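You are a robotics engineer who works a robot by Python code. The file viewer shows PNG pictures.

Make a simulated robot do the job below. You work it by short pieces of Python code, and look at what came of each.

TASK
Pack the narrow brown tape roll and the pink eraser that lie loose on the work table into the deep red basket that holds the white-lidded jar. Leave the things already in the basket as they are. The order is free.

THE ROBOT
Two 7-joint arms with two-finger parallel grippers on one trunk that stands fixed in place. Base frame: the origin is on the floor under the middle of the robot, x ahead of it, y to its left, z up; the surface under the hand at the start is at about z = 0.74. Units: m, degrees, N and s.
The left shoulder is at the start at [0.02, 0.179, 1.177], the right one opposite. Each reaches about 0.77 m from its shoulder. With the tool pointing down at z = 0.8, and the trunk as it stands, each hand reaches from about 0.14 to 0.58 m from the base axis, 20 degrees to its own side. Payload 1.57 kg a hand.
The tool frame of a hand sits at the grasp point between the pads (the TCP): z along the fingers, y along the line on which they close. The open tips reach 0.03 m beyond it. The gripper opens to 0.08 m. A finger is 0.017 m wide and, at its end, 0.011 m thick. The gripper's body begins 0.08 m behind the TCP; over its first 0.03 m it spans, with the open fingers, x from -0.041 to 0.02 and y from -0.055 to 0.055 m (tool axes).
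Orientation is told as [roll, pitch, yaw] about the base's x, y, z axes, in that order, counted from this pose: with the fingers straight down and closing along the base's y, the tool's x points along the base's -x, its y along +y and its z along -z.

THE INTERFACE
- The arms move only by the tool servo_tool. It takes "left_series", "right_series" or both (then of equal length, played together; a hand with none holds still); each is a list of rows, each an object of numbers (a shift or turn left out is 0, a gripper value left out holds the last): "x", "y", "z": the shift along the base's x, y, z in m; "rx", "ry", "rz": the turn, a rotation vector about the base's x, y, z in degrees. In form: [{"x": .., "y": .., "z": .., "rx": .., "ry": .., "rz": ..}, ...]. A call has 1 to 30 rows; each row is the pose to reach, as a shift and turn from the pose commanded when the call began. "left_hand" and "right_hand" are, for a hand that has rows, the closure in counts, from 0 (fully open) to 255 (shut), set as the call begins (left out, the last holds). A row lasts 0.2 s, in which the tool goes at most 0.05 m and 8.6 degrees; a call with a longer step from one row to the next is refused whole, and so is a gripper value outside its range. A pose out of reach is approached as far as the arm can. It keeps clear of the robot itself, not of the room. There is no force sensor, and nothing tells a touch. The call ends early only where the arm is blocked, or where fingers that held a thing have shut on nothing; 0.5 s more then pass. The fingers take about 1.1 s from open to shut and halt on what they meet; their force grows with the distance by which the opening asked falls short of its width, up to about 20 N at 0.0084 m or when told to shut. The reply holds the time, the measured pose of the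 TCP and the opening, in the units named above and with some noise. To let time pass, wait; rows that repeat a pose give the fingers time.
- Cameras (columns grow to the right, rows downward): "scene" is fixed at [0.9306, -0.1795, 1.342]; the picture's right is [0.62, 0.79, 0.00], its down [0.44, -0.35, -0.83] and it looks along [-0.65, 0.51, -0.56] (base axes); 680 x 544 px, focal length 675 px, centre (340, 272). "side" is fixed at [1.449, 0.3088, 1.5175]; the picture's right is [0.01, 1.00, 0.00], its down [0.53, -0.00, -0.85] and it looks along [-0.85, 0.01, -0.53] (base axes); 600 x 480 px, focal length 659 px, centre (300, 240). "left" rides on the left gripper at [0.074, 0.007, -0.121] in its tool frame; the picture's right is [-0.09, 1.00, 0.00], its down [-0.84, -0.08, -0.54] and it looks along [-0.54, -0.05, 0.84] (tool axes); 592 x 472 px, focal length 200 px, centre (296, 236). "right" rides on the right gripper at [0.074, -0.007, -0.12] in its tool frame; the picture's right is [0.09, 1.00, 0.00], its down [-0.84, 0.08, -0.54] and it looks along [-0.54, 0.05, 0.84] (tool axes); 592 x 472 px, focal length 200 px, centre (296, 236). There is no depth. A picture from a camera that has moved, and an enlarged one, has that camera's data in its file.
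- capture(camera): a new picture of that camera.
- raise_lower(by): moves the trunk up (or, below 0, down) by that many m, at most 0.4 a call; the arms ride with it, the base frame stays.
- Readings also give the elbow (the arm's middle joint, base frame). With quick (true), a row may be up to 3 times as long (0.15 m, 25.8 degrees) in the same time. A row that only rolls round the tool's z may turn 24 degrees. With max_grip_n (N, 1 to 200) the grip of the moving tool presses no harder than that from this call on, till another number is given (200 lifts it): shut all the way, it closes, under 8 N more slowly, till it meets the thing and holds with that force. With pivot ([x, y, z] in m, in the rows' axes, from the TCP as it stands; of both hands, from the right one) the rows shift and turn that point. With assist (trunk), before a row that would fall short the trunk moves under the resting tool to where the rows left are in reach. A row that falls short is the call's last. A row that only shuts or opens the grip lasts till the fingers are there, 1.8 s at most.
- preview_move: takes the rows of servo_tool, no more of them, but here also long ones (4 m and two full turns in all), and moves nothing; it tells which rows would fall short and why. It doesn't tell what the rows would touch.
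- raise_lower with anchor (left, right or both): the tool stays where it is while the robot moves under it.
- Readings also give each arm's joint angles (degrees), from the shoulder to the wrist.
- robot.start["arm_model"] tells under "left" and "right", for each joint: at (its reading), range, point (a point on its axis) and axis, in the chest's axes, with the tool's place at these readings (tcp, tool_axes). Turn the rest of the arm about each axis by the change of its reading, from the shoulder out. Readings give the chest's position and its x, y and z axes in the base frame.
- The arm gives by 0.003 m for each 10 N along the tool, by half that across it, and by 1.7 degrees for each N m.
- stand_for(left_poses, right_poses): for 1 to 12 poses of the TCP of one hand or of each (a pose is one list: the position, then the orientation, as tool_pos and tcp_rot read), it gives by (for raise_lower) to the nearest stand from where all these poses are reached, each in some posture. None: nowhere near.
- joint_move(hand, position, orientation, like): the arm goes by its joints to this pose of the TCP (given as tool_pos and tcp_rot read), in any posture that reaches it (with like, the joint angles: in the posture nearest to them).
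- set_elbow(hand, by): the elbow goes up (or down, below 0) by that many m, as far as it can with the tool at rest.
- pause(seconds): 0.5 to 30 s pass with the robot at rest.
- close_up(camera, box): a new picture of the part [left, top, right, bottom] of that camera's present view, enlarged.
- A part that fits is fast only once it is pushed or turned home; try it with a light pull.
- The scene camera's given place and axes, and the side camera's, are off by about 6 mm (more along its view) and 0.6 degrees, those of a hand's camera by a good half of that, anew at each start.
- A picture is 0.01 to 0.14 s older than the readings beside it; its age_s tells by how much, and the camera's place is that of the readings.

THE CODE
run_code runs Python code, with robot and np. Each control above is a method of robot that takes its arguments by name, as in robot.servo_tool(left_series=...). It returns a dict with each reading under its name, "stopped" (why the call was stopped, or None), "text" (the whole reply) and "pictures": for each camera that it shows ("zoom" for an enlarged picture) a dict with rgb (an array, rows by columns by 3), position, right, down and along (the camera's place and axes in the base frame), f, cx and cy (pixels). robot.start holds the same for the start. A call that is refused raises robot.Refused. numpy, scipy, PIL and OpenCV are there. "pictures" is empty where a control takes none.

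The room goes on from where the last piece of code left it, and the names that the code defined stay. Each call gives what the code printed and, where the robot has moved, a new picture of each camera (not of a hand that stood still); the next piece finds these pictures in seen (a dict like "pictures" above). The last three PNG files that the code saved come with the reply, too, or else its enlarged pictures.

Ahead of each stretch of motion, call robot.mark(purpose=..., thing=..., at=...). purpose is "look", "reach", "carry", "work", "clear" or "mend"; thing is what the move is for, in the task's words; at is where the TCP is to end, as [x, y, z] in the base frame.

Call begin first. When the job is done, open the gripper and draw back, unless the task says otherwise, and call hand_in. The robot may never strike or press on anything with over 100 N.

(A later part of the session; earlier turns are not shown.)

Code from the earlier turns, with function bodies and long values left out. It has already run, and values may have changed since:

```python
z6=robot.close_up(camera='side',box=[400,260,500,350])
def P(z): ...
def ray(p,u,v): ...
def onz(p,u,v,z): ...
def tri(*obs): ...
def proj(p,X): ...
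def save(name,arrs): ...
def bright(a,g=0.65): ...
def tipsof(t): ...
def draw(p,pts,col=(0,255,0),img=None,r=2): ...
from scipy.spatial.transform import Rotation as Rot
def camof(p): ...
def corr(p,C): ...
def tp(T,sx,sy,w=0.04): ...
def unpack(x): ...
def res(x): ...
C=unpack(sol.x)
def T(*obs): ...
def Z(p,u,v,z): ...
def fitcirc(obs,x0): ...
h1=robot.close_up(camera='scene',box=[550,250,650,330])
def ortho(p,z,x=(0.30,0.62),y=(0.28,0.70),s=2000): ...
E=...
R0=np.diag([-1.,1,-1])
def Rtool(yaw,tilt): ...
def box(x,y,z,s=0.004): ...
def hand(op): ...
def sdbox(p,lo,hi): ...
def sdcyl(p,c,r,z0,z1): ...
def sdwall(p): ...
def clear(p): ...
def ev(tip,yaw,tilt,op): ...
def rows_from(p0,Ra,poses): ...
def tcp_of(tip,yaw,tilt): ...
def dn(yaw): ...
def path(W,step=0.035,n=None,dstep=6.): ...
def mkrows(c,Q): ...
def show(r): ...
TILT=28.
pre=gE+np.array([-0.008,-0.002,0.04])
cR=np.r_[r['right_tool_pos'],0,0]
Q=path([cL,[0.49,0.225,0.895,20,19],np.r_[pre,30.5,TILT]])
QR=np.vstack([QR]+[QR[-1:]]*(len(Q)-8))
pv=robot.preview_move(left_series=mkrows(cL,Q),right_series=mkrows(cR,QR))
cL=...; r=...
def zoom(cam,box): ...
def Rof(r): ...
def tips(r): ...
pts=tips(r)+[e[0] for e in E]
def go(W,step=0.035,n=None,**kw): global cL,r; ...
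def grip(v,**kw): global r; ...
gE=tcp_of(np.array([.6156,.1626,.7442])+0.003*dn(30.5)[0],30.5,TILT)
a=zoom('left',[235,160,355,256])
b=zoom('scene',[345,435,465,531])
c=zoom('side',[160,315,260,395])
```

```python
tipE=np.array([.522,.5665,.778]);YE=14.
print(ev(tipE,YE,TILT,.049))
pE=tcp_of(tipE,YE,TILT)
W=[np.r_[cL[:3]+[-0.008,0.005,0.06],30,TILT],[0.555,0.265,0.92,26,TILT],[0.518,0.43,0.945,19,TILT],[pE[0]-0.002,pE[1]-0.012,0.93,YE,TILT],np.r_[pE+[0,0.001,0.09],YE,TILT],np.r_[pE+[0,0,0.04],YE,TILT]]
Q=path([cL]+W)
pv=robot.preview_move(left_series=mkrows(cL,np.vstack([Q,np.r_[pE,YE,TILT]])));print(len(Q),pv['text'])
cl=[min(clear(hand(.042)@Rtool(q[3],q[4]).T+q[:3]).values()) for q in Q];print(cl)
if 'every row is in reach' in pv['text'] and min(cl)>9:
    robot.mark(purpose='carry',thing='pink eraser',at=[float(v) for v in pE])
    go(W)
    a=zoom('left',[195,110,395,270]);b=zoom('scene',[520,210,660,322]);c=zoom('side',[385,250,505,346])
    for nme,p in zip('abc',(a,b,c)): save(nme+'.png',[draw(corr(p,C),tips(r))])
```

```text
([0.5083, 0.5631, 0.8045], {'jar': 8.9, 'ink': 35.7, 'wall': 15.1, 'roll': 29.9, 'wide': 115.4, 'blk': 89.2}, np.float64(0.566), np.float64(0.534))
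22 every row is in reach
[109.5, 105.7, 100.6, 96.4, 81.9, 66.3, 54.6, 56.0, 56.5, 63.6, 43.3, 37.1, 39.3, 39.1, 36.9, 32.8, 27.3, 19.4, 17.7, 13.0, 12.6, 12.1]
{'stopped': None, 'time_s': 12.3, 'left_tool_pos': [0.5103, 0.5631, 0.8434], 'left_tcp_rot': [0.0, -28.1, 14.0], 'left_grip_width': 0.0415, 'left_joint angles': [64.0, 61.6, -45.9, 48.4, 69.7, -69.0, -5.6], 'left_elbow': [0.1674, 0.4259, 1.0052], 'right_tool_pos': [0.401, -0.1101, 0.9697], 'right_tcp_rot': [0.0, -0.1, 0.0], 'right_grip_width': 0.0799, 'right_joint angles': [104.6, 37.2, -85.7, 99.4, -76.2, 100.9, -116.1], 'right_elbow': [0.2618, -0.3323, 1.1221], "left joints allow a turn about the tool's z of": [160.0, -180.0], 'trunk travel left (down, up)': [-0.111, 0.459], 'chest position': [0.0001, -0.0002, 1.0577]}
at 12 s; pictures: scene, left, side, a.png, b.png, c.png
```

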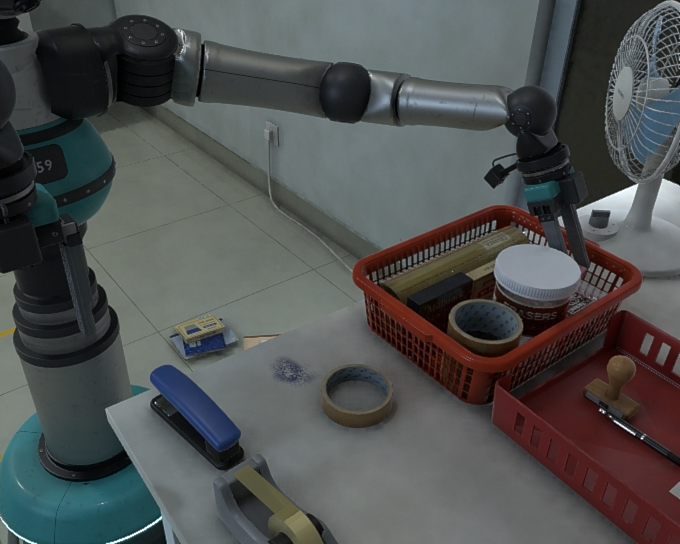

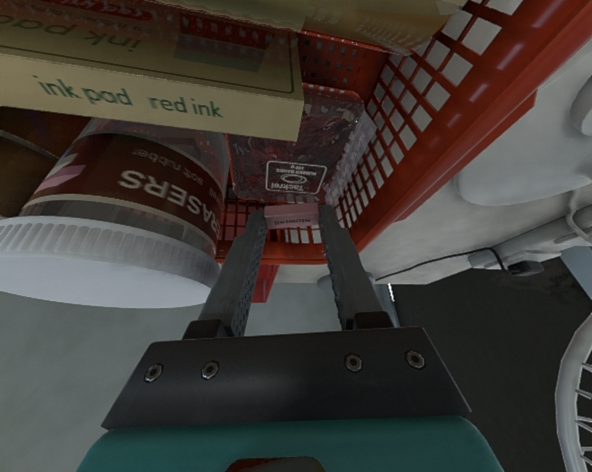

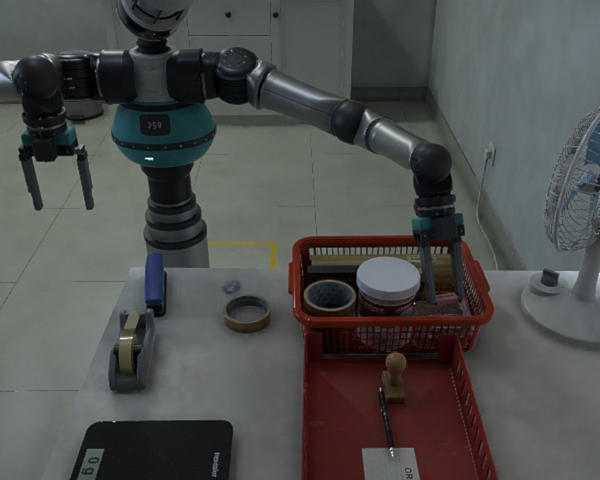

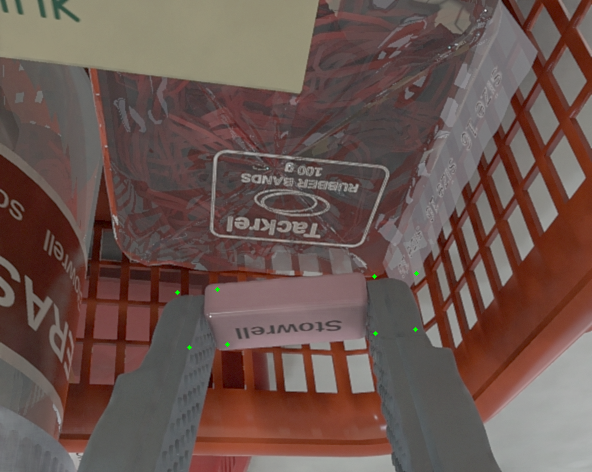

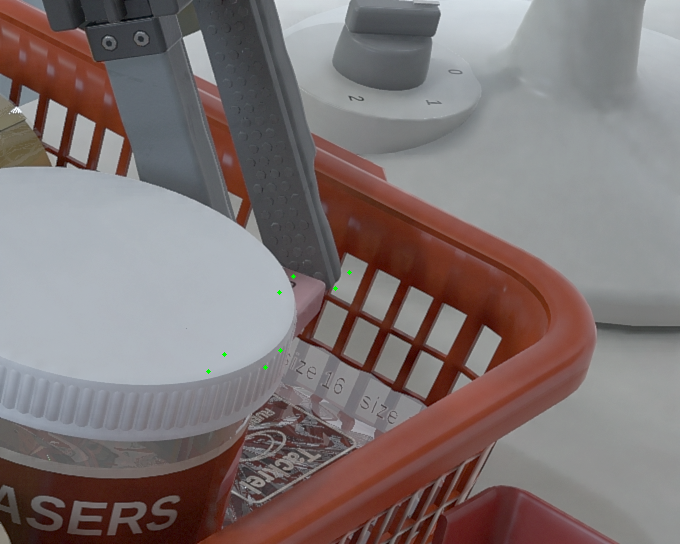

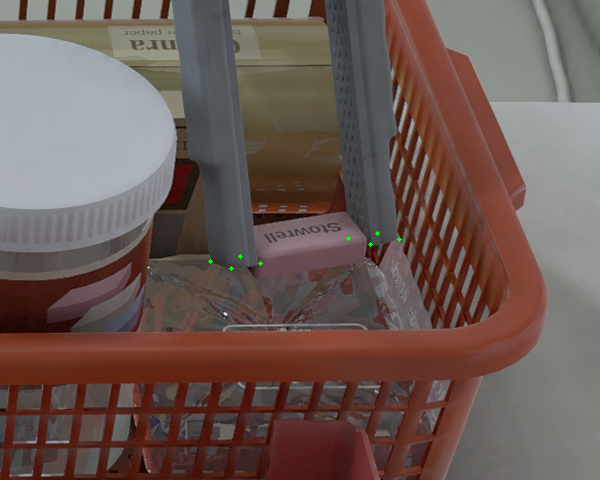

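```python
print(T((a,215,150),(z6,191,294)),T((a,391,166),(z6,345,293)),T((a,361,247),(h1,297,350)),T((a,210,234),(h1,143,436)))
print('ink',T((a,302,94),(z6,210,71)))
hov=dict(seen['left']);hov['cam']='left'
print(T((hov,304,100),(z6,202,43)))
a2=zoom('left',[150,40,450,280])
save('a.png',[ortho(a2,0.771,x=(0.42,0.60),y=(0.48,0.66),s=3500),ortho(z6,0.771,x=(0.42,0.60),y=(0.48,0.66),s=3500)])
b2=zoom('scene',[460,130,640,274])
save('b.png',[draw(corr(b2,C),hand(.0415)[::7]@Rof(r).T+r['left_tool_pos'],r=1)])
```

```text
(array([0.5106, 0.5434, 0.7732]), [0.0011, 0.0011]) (array([0.5105, 0.5954, 0.7724]), [0.0013, 0.0013]) (array([0.5442, 0.5933, 0.7733]), [0.0007, 0.0007]) (array([0.5434, 0.5415, 0.7734]), [0.001, 0.001])
ink (array([0.4536, 0.5557, 0.8249]), [0.0005, 0.0005])
(array([0.4356, 0.5558, 0.8242]), [0.001, 0.001])
at 12 s; pictures: a.png, b.png
```

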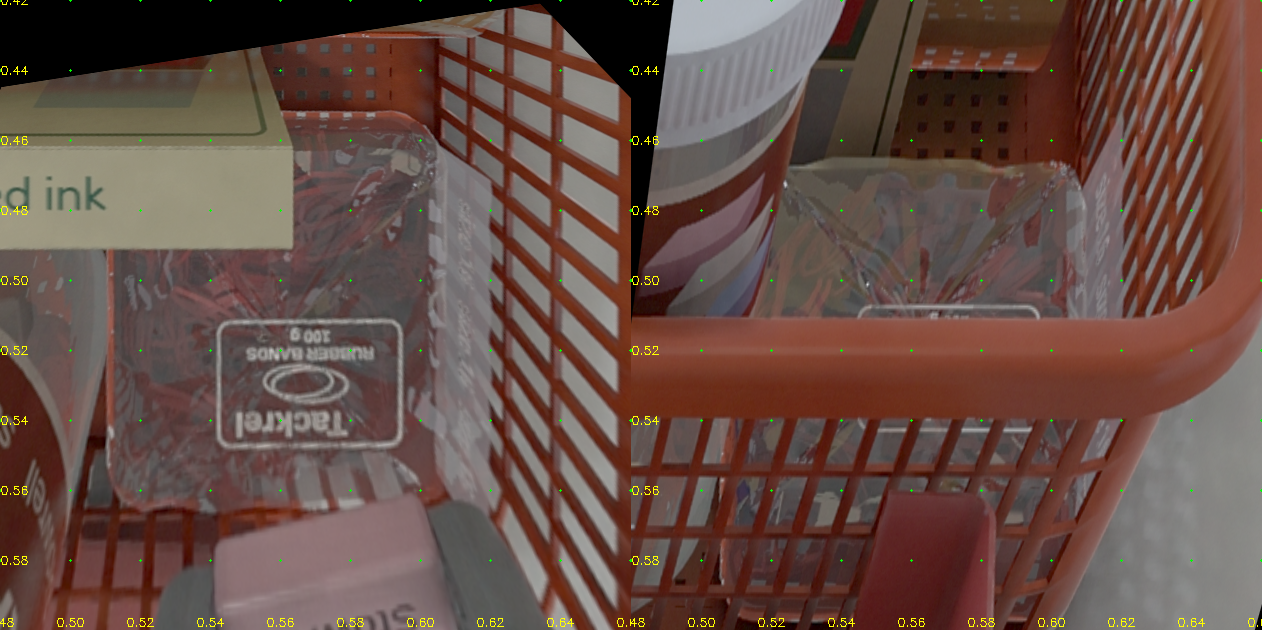

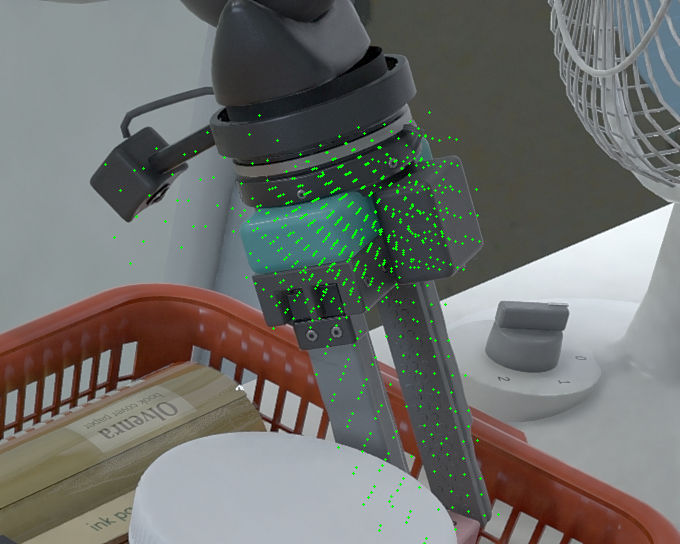

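```python
pE2=pE+[-0.002,0,0.0003]
robot.mark(purpose='carry',thing='pink eraser',at=[float(v) for v in pE2])
go([np.r_[pE2,YE,TILT]],n=5)
if r['stopped'] is None:
    robot.mark(purpose='clear',thing='pink eraser',at=[float(v) for v in pE2])
    grip(98)
a=zoom('left',[195,110,395,270]);c=zoom('side',[385,250,505,346])
for nme,p in zip('ac',(a,c)): save(nme+'.png',[bright(p['rgb'])])
```

```text
{'stopped': None, 'time_s': 13.8, 'left_tool_pos': [0.5064, 0.5626, 0.8038], 'left_tcp_rot': [-0.1, -28.1, 14.0], 'left_grip_width': 0.0415, 'left_joint angles': [59.7, 61.6, -48.4, 47.8, 72.8, -63.0, -5.6], 'left_elbow': [0.164, 0.4255, 0.9969], 'right_tool_pos': [0.401, -0.1101, 0.9698], 'right_tcp_rot': [0.0, -0.1, 0.0], 'right_grip_width': 0.0799, 'right_joint angles': [104.6, 37.2, -85.7, 99.4, -76.2, 100.9, -116.1], 'right_elbow': [0.2618, -0.3323, 1.1221], "left joints allow a turn about the tool's z of": [160.0, -180.0], 'trunk travel left (down, up)': [-0.111, 0.459], 'chest position': [-0.0001, -0.0002, 1.0574]}
{'stopped': None, 'time_s': 14.3, 'left_tool_pos': [0.5064, 0.5628, 0.8036], 'left_tcp_rot': [0.0, -28.1, 14.0], 'left_grip_width': 0.0493, 'left_joint angles': [59.7, 61.5, -48.4, 47.7, 72.8, -63.0, -5.6], 'left_elbow': [0.1658, 0.426, 0.9947], 'right_tool_pos': [0.401, -0.11, 0.9697], 'right_tcp_rot': [0.0, -0.1, 0.0], 'right_grip_width': 0.0799, 'right_joint angles': [104.6, 37.2, -85.7, 99.4, -76.2, 100.9, -116.1], 'right_elbow': [0.2618, -0.3323, 1.1221], "left joints allow a turn about the tool's z of": [160.0, -180.0], 'trunk travel left (down, up)': [-0.111, 0.459], 'chest position': [0.0, -0.0002, 1.0574]}
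at 14 s; pictures: scene, left, side, a.png, c.png
```

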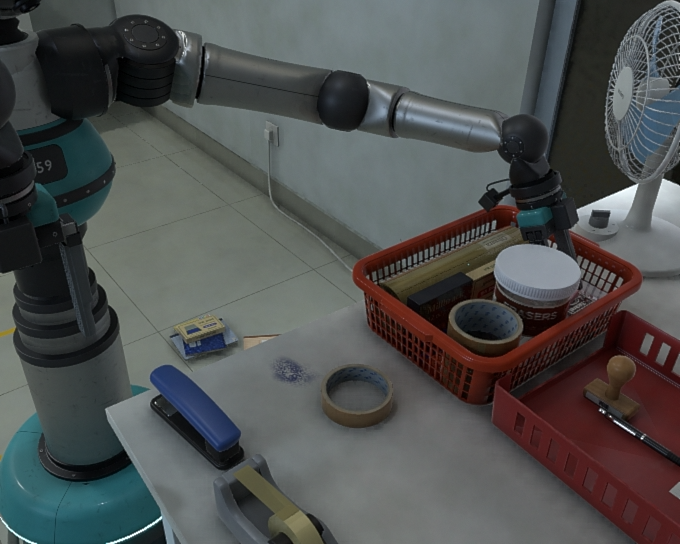

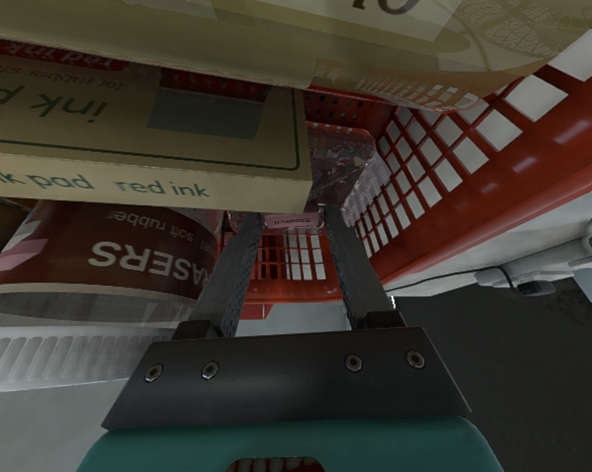

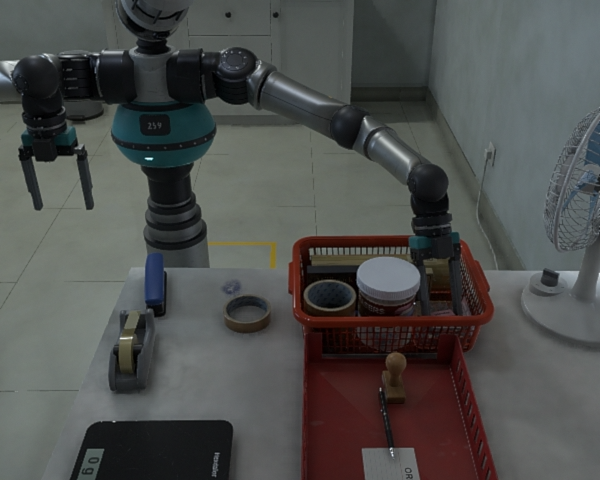

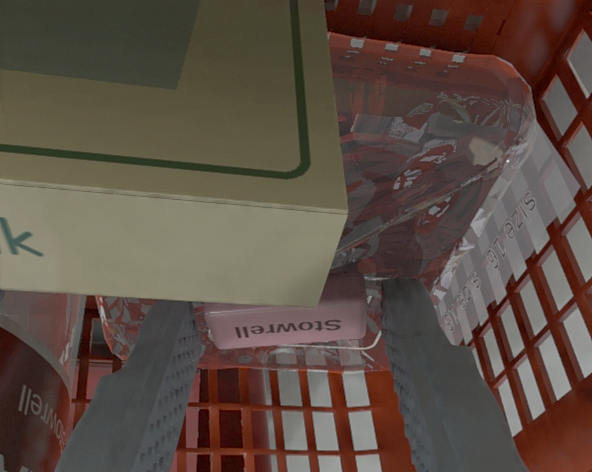

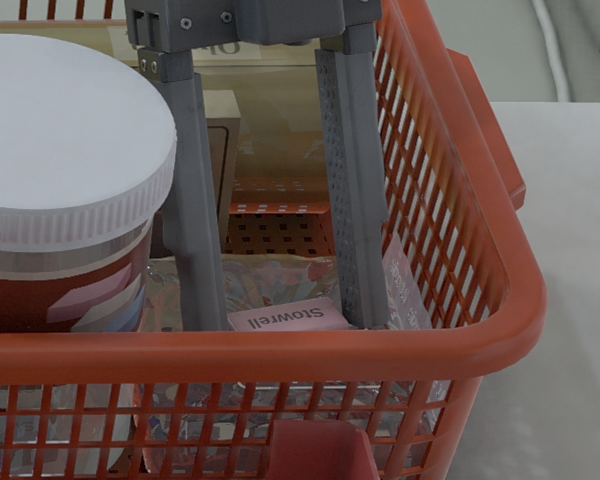

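```python
YT=45.;d,n=dn(YT)
gT=tcp_of(np.array([.4696,.2136,.749])+.0408*n+.0045*d,YT,TILT)
W=[np.r_[cL[:3]+[0,0.001,0.06],YE,TILT],[0.497,0.548,0.925,15,TILT],[0.465,0.42,0.94,27,TILT],[gT[0]+0.004,gT[1]+0.04,0.905,42,TILT],np.r_[gT+[0,0.003,0.08],YT,TILT],np.r_[gT+[0,0,0.04],YT,TILT]]
Q=path([cL]+W)
pv=robot.preview_move(left_series=mkrows(cL,np.vstack([Q,np.r_[gT,YT,TILT]])));print(len(Q),pv['text'],gT)
cl=[min(clear(hand(.049)@Rtool(q[3],q[4]).T+q[:3]).values()) for q in Q];print(cl)
if 'every row is in reach' in pv['text'] and min(cl)>8:
    robot.mark(purpose='reach',thing='narrow brown tape roll',at=[float(v) for v in gT])
    go(W)
    a=zoom('left',[150,90,390,282]);b=zoom('scene',[290,315,440,435]);c=zoom('side',[205,255,310,339])
    th=np.linspace(0,2*np.pi,24,endpoint=False)
    def ring(cx,cy,z,rad): return list(np.c_[cx+rad*np.cos(th),cy+rad*np.sin(th),np.full_like(th,z)])
    pts=tips(r)+ring(.4696,.2136,.7618,.0445)
    save('a.png',[draw(corr(a,C),pts)]);save('b.png',[draw(corr(b,C),pts)[:480],draw(corr(c,C),pts)])
    e1=zoom('side',[400,260,500,350]);e2=zoom('scene',[550,250,650,330])
    save('c.png',[bright(e1['rgb']),bright(e2['rgb'])[:480]])
```

```text
20 every row is in reach [0.43397303 0.23567294 0.77548843]
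[9.6, 9.9, 10.0, 10.0, 9.1, 20.4, 26.2, 30.7, 33.5, 36.6, 44.5, 57.3, 63.8, 54.0, 43.0, 26.2, 15.6, 15.1, 18.6, 20.6]
{'stopped': None, 'time_s': 18.8, 'left_tool_pos': [0.4353, 0.2374, 0.8147], 'left_tcp_rot': [0.0, -27.9, 44.9], 'left_grip_width': 0.0493, 'left_joint angles': [67.8, 51.2, -74.2, 114.6, 49.5, -101.0, 102.3], 'left_elbow': [0.212, 0.3872, 0.987], 'right_tool_pos': [0.401, -0.1101, 0.9697], 'right_tcp_rot': [0.0, -0.1, 0.0], 'right_grip_width': 0.0799, 'right_joint angles': [104.6, 37.2, -85.8, 99.4, -76.2, 100.9, -116.1], 'right_elbow': [0.2618, -0.3323, 1.1221], "left joints allow a turn about the tool's z of": [290.0, -80.0], 'trunk travel left (down, up)': [-0.111, 0.459], 'chest position': [0.0005, 0.0001, 1.0581]}
at 19 s; pictures: scene, left, side, a.png, b.png, c.png
```

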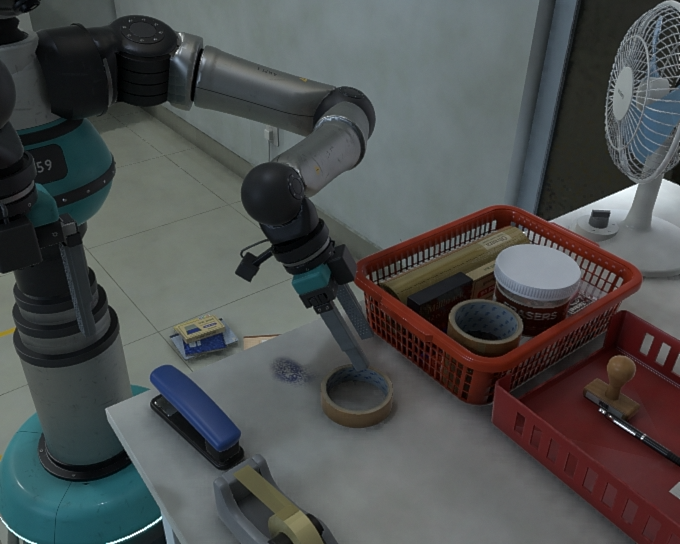

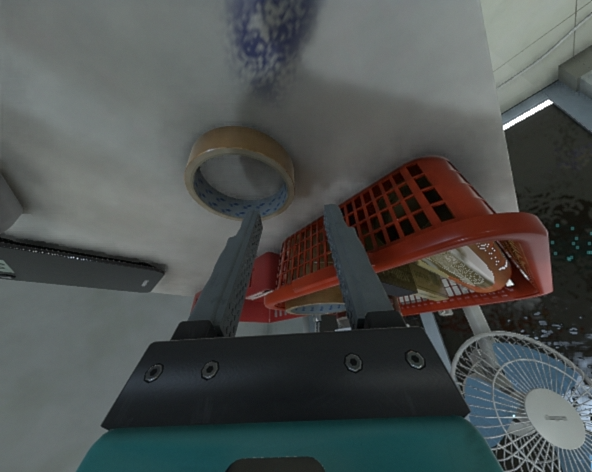

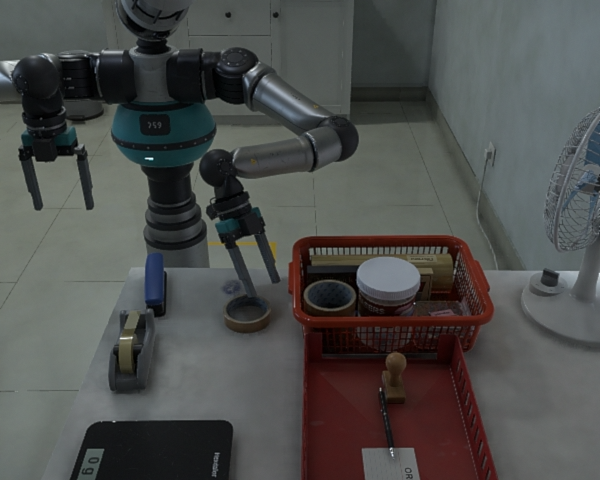

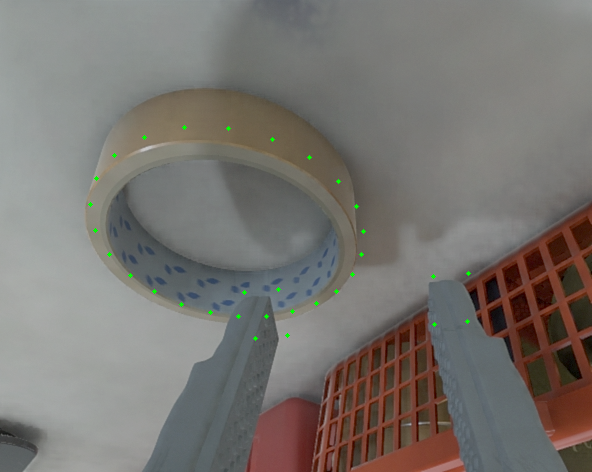

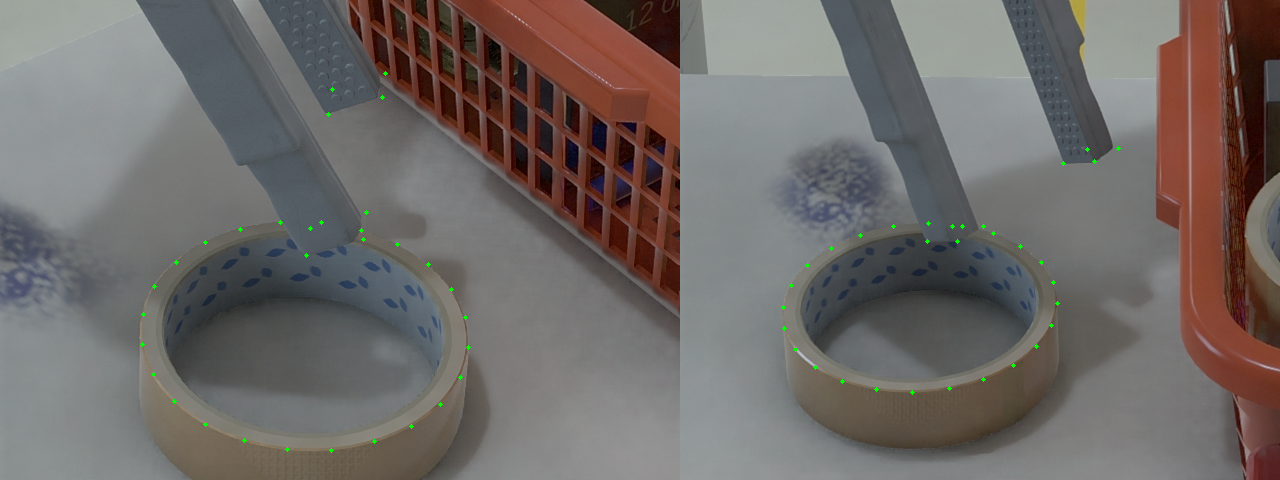

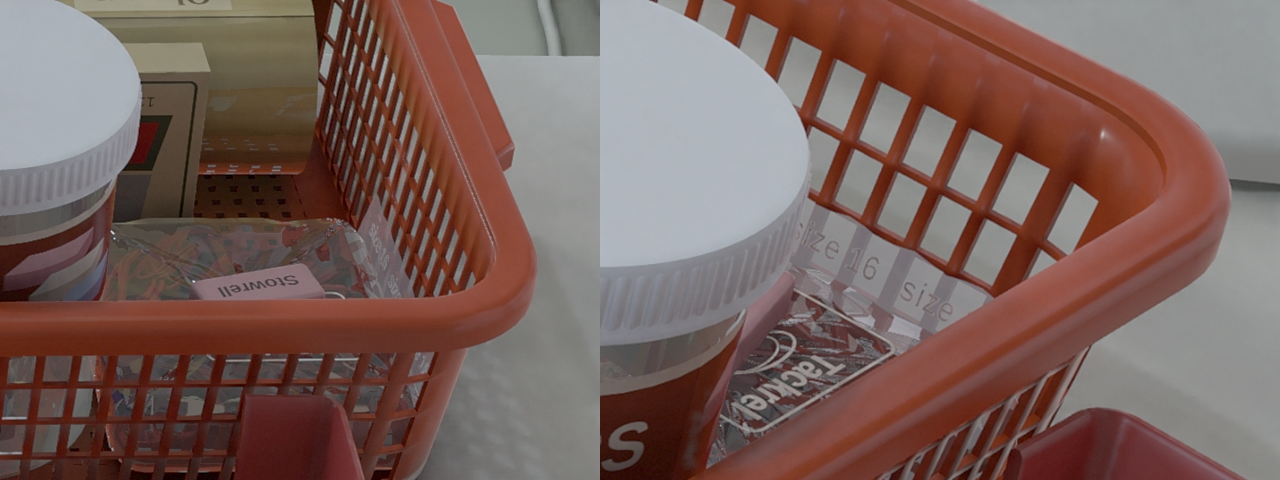

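```python
robot.mark(purpose='reach',thing='narrow brown tape roll',at=[float(v) for v in gT])
go([np.r_[gT,YT,TILT]],n=4,left_hand=172)
if r['stopped'] is None: grip(255,max_grip_n=16)
a=zoom('left',[130,100,370,292]);b=zoom('scene',[290,315,440,435]);c=zoom('side',[205,255,310,339])
pts=tips(r)+ring(.4696,.2136,.7618,.0445)
save('a.png',[bright(a['rgb'])]);save('b.png',[draw(corr(b,C),pts)[64:],draw(corr(c,C),pts)])
rg=r;ag=a
```

```text
{'stopped': None, 'time_s': 20.1, 'left_tool_pos': [0.4339, 0.237, 0.777], 'left_tcp_rot': [0.0, -27.9, 44.9], 'left_grip_width': 0.0263, 'left_joint angles': [63.4, 50.4, -76.3, 112.5, 44.9, -96.9, 103.5], 'left_elbow': [0.2074, 0.3854, 0.9727], 'right_tool_pos': [0.401, -0.1101, 0.9697], 'right_tcp_rot': [0.0, -0.1, 0.0], 'right_grip_width': 0.0799, 'right_joint angles': [104.6, 37.2, -85.7, 99.4, -76.2, 100.9, -116.1], 'right_elbow': [0.2618, -0.3323, 1.1221], "left joints allow a turn about the tool's z of": [300.0, -100.0], 'trunk travel left (down, up)': [-0.111, 0.459], 'chest position': [0.0005, 0.0001, 1.0581]}
{'stopped': None, 'time_s': 21.1, 'left_tool_pos': [0.434, 0.2371, 0.7769], 'left_tcp_rot': [0.0, -27.9, 45.0], 'left_grip_width': 0.0077, 'left_joint angles': [63.4, 50.4, -76.3, 112.5, 44.8, -96.8, 103.5], 'left_elbow': [0.2098, 0.387, 0.9716], 'right_tool_pos': [0.401, -0.11, 0.9697], 'right_tcp_rot': [0.0, -0.1, 0.0], 'right_grip_width': 0.0799, 'right_joint angles': [104.6, 37.2, -85.7, 99.4, -76.2, 100.9, -116.1], 'right_elbow': [0.2618, -0.3323, 1.1221], "left joints allow a turn about the tool's z of": [300.0, -100.0], 'trunk travel left (down, up)': [-0.111, 0.459], 'chest position': [0.0005, 0.0001, 1.058]}
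at 21 s; pictures: scene, left, side, a.png, b.png
```

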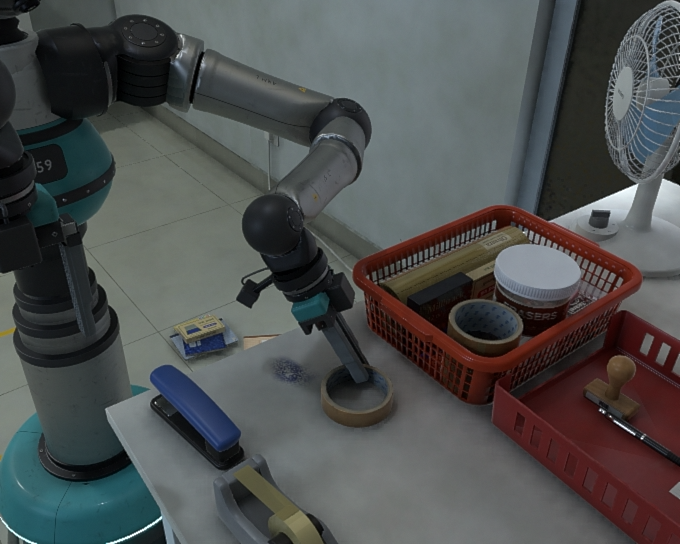

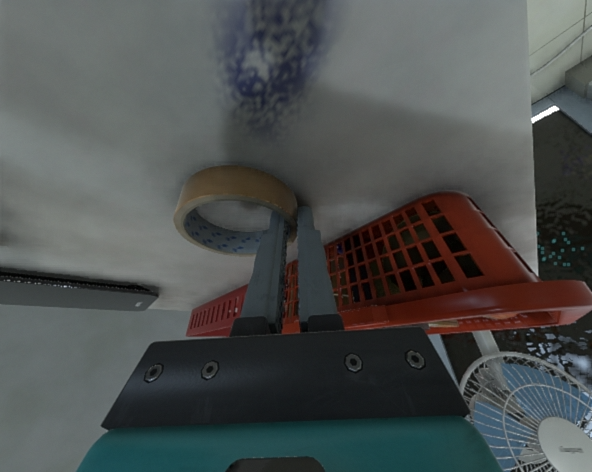

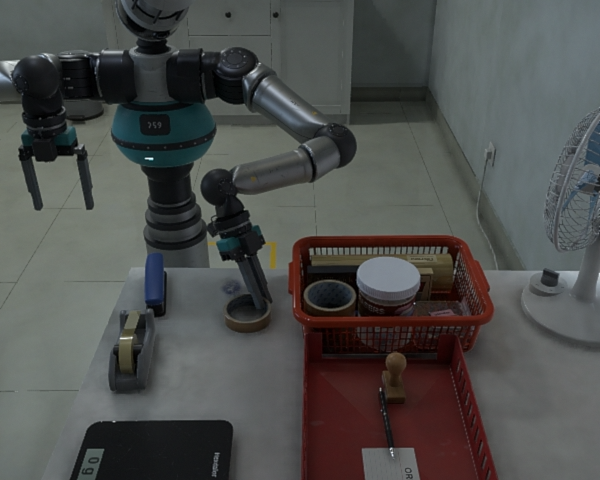

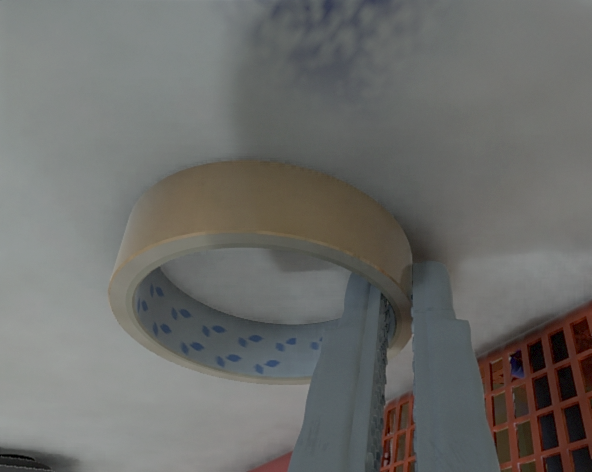

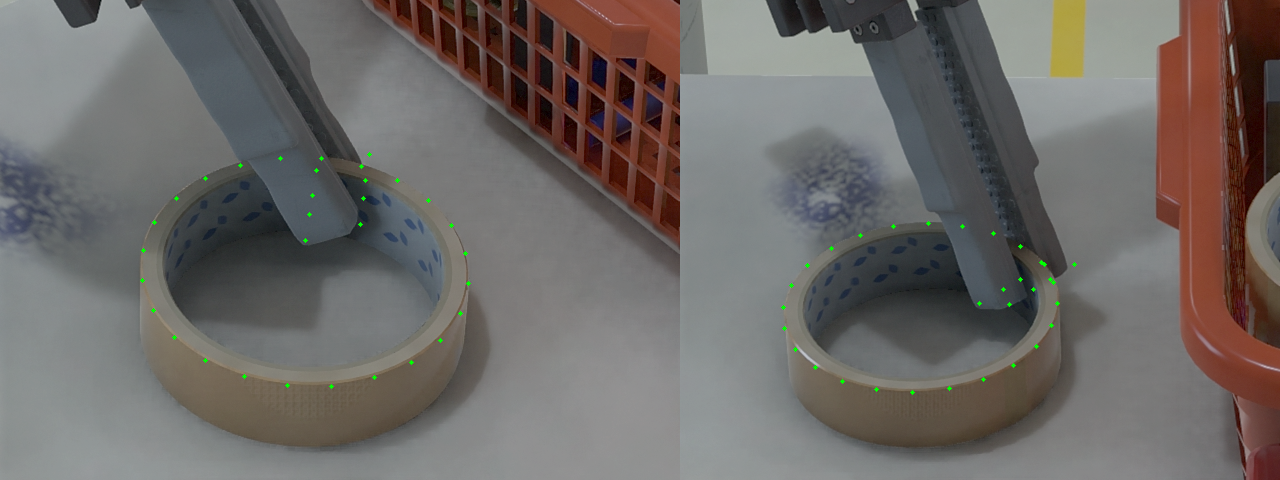

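```python
print('eraser back corners',Z(e1,191,282,.782),Z(e1,303,263,.782))
Rg=Rof(rg);off=Rg.T@(np.array([.4690,.2143,.7386])-np.array(rg['left_tool_pos']))
ringL=(np.array(ring(.469,.2143,.7386,.0445)+ring(.469,.2143,.7618,.0445))-rg['left_tool_pos'])@Rg
YP=53.;ctr=np.array([.512,.565,.773])
pT=ctr-Rtool(YP,TILT)@off;print(pT)
for dz in(0,.02,.05,.08,.1):
    print(dz,clear(hand(.016 if dz==0 else .008)@Rtool(YP,TILT).T+pT+[0,0,dz]),clear(ringL@Rtool(YP,TILT).T+pT+[0,0,dz]))
W=[np.r_[cL[:3]+[0,0,0.07],YT,TILT],[0.436,0.275,0.915,46,TILT],[0.452,0.42,0.955,50,TILT],[pT[0]-0.004,pT[1]-0.025,0.947,YP,TILT],np.r_[pT+[0,0.004,0.115],YP,TILT]]
Q=path([cL]+W,step=0.032)
pv=robot.preview_move(left_series=mkrows(cL,np.vstack([Q,np.r_[pT,YP,TILT]])));print(len(Q),pv['text'])
cl=[min(clear(np.vstack([hand(.008),ringL])@Rtool(q[3],q[4]).T+q[:3]).values()) for q in Q];print(cl)
if 'every row is in reach' in pv['text'] and min(cl)>10:
    robot.mark(purpose='carry',thing='narrow brown tape roll',at=[float(v) for v in pT])
    go(W,step=0.032)
    a=zoom('left',[130,100,370,292]);b=zoom('scene',[500,180,660,308]);c=zoom('side',[375,235,505,339])
    pts=tips(r)+list(ringL[24:]@Rof(r).T+r['left_tool_pos'])
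    save('a.png',[bright(a['rgb']),bright(ag['rgb'])]);save('b.png',[draw(corr(b,C),pts)[:480],draw(corr(c,C),pts)])
```

```text
eraser back corners [0.5152 0.5429 0.782 ] [0.5056 0.5824 0.782 ]
[0.47412725 0.58265368 0.81128489]
0 {'jar': 16.4, 'ink': 16.0, 'wall': 7.4, 'roll': 20.3, 'wide': 120.1, 'blk': 58.2} {'jar': 7.3, 'ink': 16.0, 'wall': 7.6, 'roll': 43.8, 'wide': 113.6, 'blk': 105.2}
0.02 {'jar': 24.1, 'ink': 24.3, 'wall': 12.4, 'roll': 29.4, 'wide': 126.4, 'blk': 71.1} {'jar': 7.3, 'ink': 16.0, 'wall': 10.2, 'roll': 43.8, 'wide': 113.6, 'blk': 105.2}
0.05 {'jar': 50.3, 'ink': 38.9, 'wall': 17.5, 'roll': 41.9, 'wide': 139.7, 'blk': 95.2} {'jar': 7.3, 'ink': 16.0, 'wall': 14.1, 'roll': 43.8, 'wide': 113.6, 'blk': 105.2}
0.08 {'jar': 57.6, 'ink': 54.7, 'wall': 40.7, 'roll': 55.3, 'wide': 157.6, 'blk': 121.9} {'jar': 5.3, 'ink': 33.1, 'wall': 27.4, 'roll': 52.0, 'wide': 114.6, 'blk': 107.7}
0.1 {'jar': 66.1, 'ink': 69.7, 'wall': 57.6, 'roll': 69.9, 'wide': 171.4, 'blk': 140.5} {'jar': 5.3, 'ink': 51.5, 'wall': 45.5, 'roll': 65.0, 'wide': 118.9, 'blk': 113.6}
20 every row is in reach
[38.8, 36.7, 34.2, 31.5, 29.9, 29.7, 45.5, 53.1, 61.1, 50.4, 39.7, 41.8, 41.5, 40.5, 39.0, 37.1, 34.8, 31.0, 21.4, 16.0]
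{'stopped': None, 'time_s': 25.5, 'left_tool_pos': [0.4754, 0.5855, 0.9261], 'left_tcp_rot': [0.0, -28.1, 52.9], 'left_grip_width': 0.0072, 'left_joint angles': [83.4, 66.3, -65.9, 58.6, 59.1, -82.9, 42.0], 'left_elbow': [0.1624, 0.4358, 1.053], 'right_tool_pos': [0.401, -0.11, 0.9698], 'right_tcp_rot': [0.0, -0.1, 0.0], 'right_grip_width': 0.0799, 'right_joint angles': [104.6, 37.2, -85.8, 99.4, -76.2, 100.8, -116.1], 'right_elbow': [0.2618, -0.3323, 1.1221], "left joints allow a turn about the tool's z of": [210.0, -130.0], 'trunk travel left (down, up)': [-0.111, 0.459], 'chest position': [0.0005, 0.0001, 1.0583]}
at 26 s; pictures: scene, left, side, a.png, b.png
```

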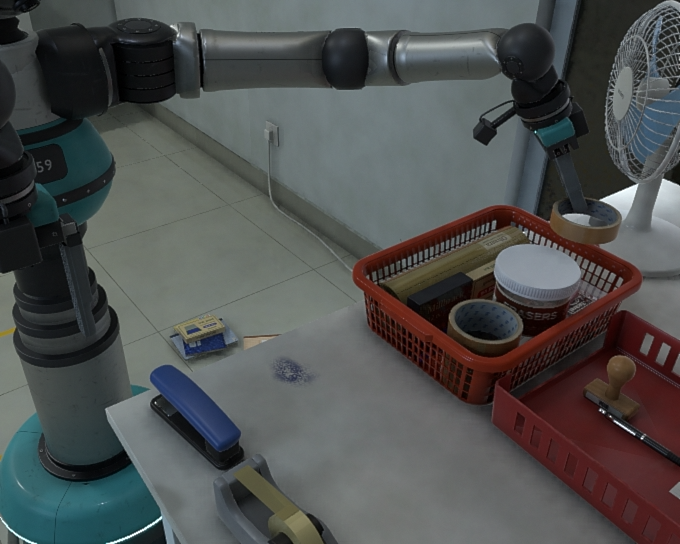

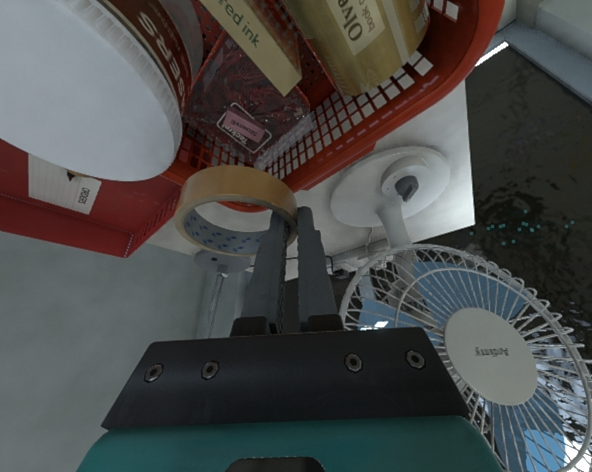

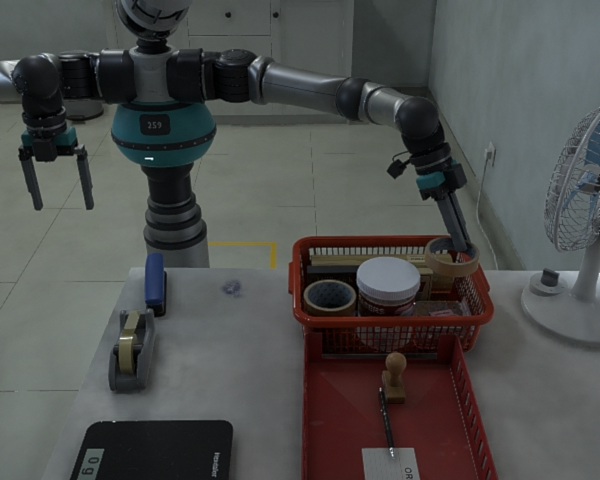

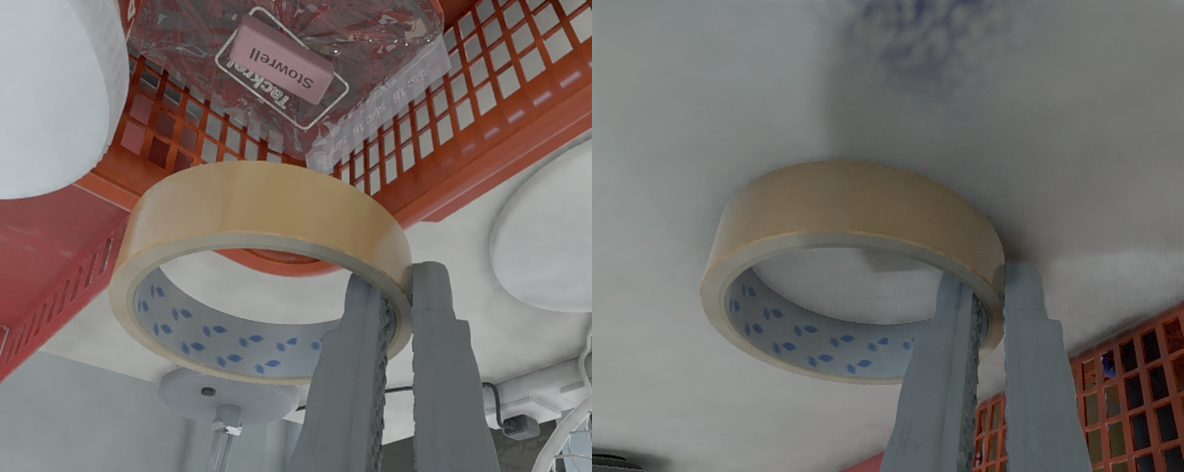

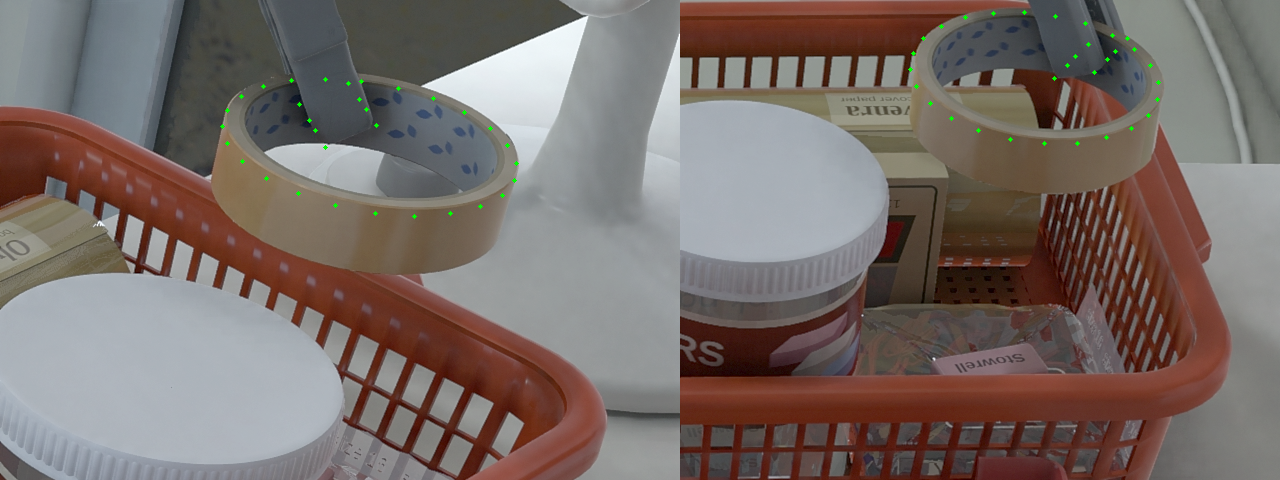

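```python
pF=pT+[-0.001,-0.0015,-0.0005]
robot.mark(purpose='carry',thing='narrow brown tape roll',at=[float(v) for v in pF])
go([np.r_[pT+[-0.001,0.004,0.05],YP,TILT],np.r_[pF+[0,0,0.012],YP,TILT],np.r_[pF,YP,TILT]],n=9)
a=zoom('left',[130,100,370,292]);b=zoom('scene',[520,220,660,332]);c=zoom('side',[385,255,505,351])
pts=tips(r)+list(ringL[24:]@Rof(r).T+r['left_tool_pos'])
save('a.png',[bright(a['rgb']),bright(ag['rgb'])]);save('b.png',[draw(corr(b,C),pts)[:480],draw(corr(c,C),pts)])
```

```text
{'stopped': None, 'time_s': 27.6, 'left_tool_pos': [0.4748, 0.5834, 0.8114], 'left_tcp_rot': [0.0, -28.2, 52.9], 'left_grip_width': 0.0072, 'left_joint angles': [67.1, 66.5, -67.0, 59.4, 60.4, -67.4, 49.0], 'left_elbow': [0.1495, 0.4348, 1.0137], 'right_tool_pos': [0.401, -0.11, 0.9697], 'right_tcp_rot': [0.0, -0.1, 0.0], 'right_grip_width': 0.0799, 'right_joint angles': [104.6, 37.2, -85.8, 99.4, -76.2, 100.8, -116.1], 'right_elbow': [0.2618, -0.3323, 1.1221], "left joints allow a turn about the tool's z of": [220.0, -120.0], 'trunk travel left (down, up)': [-0.111, 0.459], 'chest position': [0.0006, 0.0002, 1.0583]}
at 28 s; pictures: scene, left, side, a.png, b.png
```

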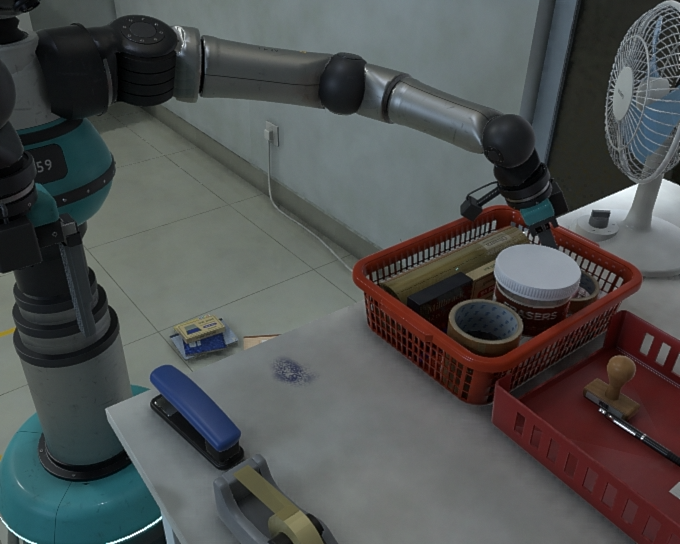

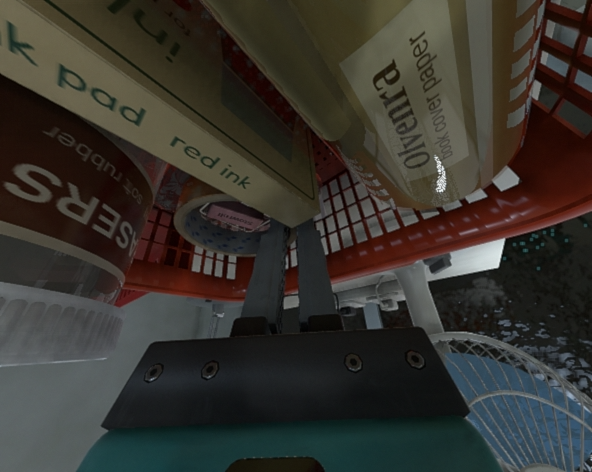

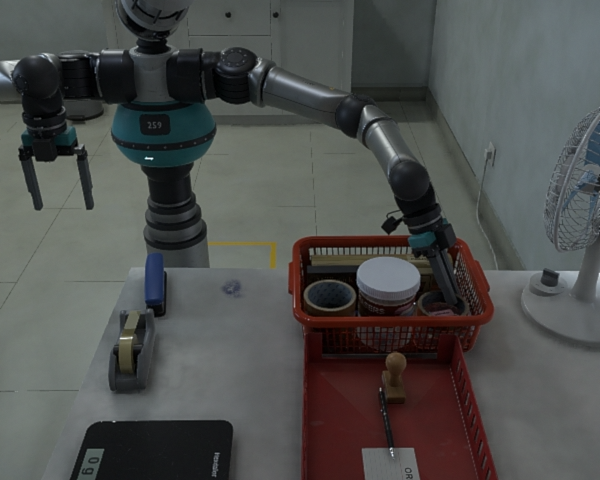

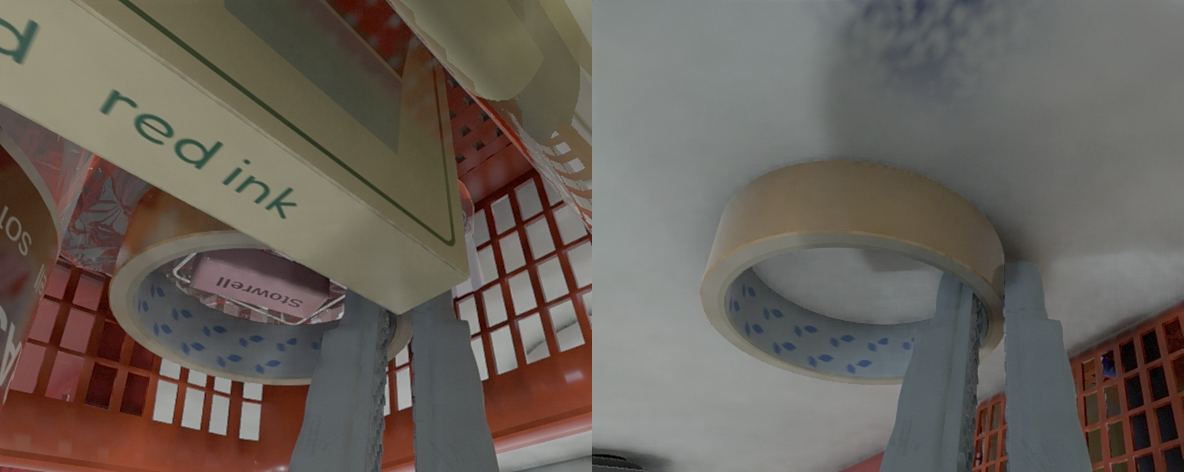

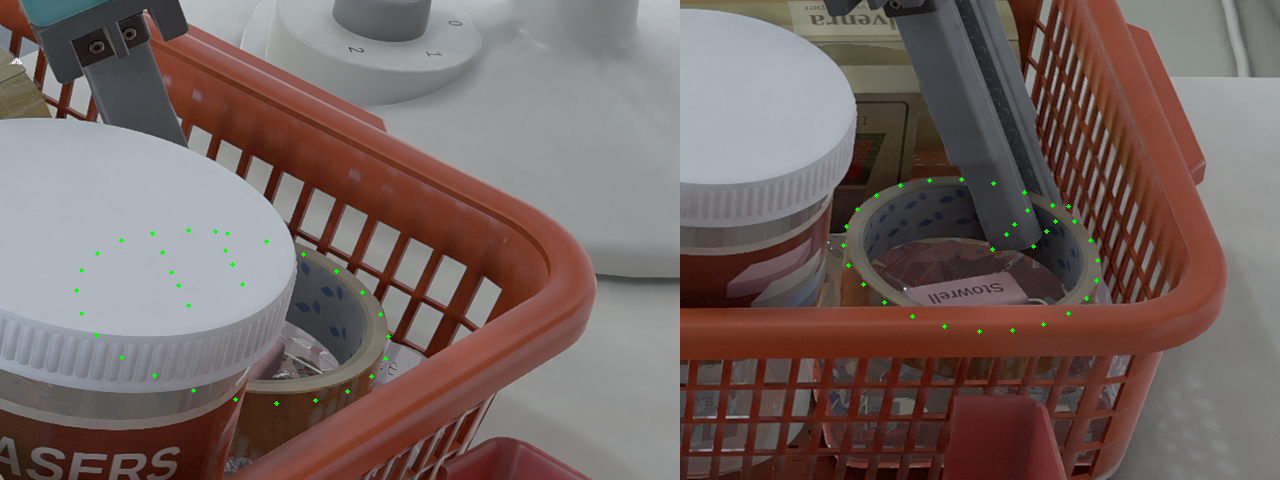

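```python
pG=pF+[0,0,-0.0015]
robot.mark(purpose='clear',thing='narrow brown tape roll',at=[float(v) for v in pG])
r=robot.servo_tool(left_series=[{'z':-0.0015}],left_hand=203);cL=np.r_[pG,YP,TILT];show(r)
a=zoom('left',[130,100,370,292]);b=zoom('scene',[520,220,660,332]);c=zoom('side',[385,255,505,351])
save('a.png',[bright(a['rgb'])]);save('b.png',[bright(b['rgb'])[:480],bright(c['rgb'])])
```

```text
{'stopped': None, 'time_s': 28.2, 'left_tool_pos': [0.4734, 0.5821, 0.8108], 'left_tcp_rot': [0.0, -28.3, 52.9], 'left_grip_width': 0.0164, 'left_joint angles': [66.9, 66.7, -67.0, 59.9, 60.4, -67.4, 49.3], 'left_elbow': [0.1514, 0.4351, 1.0146], 'right_tool_pos': [0.401, -0.1101, 0.9697], 'right_tcp_rot': [0.0, -0.1, 0.0], 'right_grip_width': 0.0799, 'right_joint angles': [104.6, 37.2, -85.8, 99.4, -76.2, 100.8, -116.1], 'right_elbow': [0.2618, -0.3323, 1.1221], "left joints allow a turn about the tool's z of": [220.0, -120.0], 'trunk travel left (down, up)': [-0.111, 0.459], 'chest position': [0.0005, 0.0001, 1.0583]}
at 28 s; pictures: scene, left, side, a.png, b.png
```

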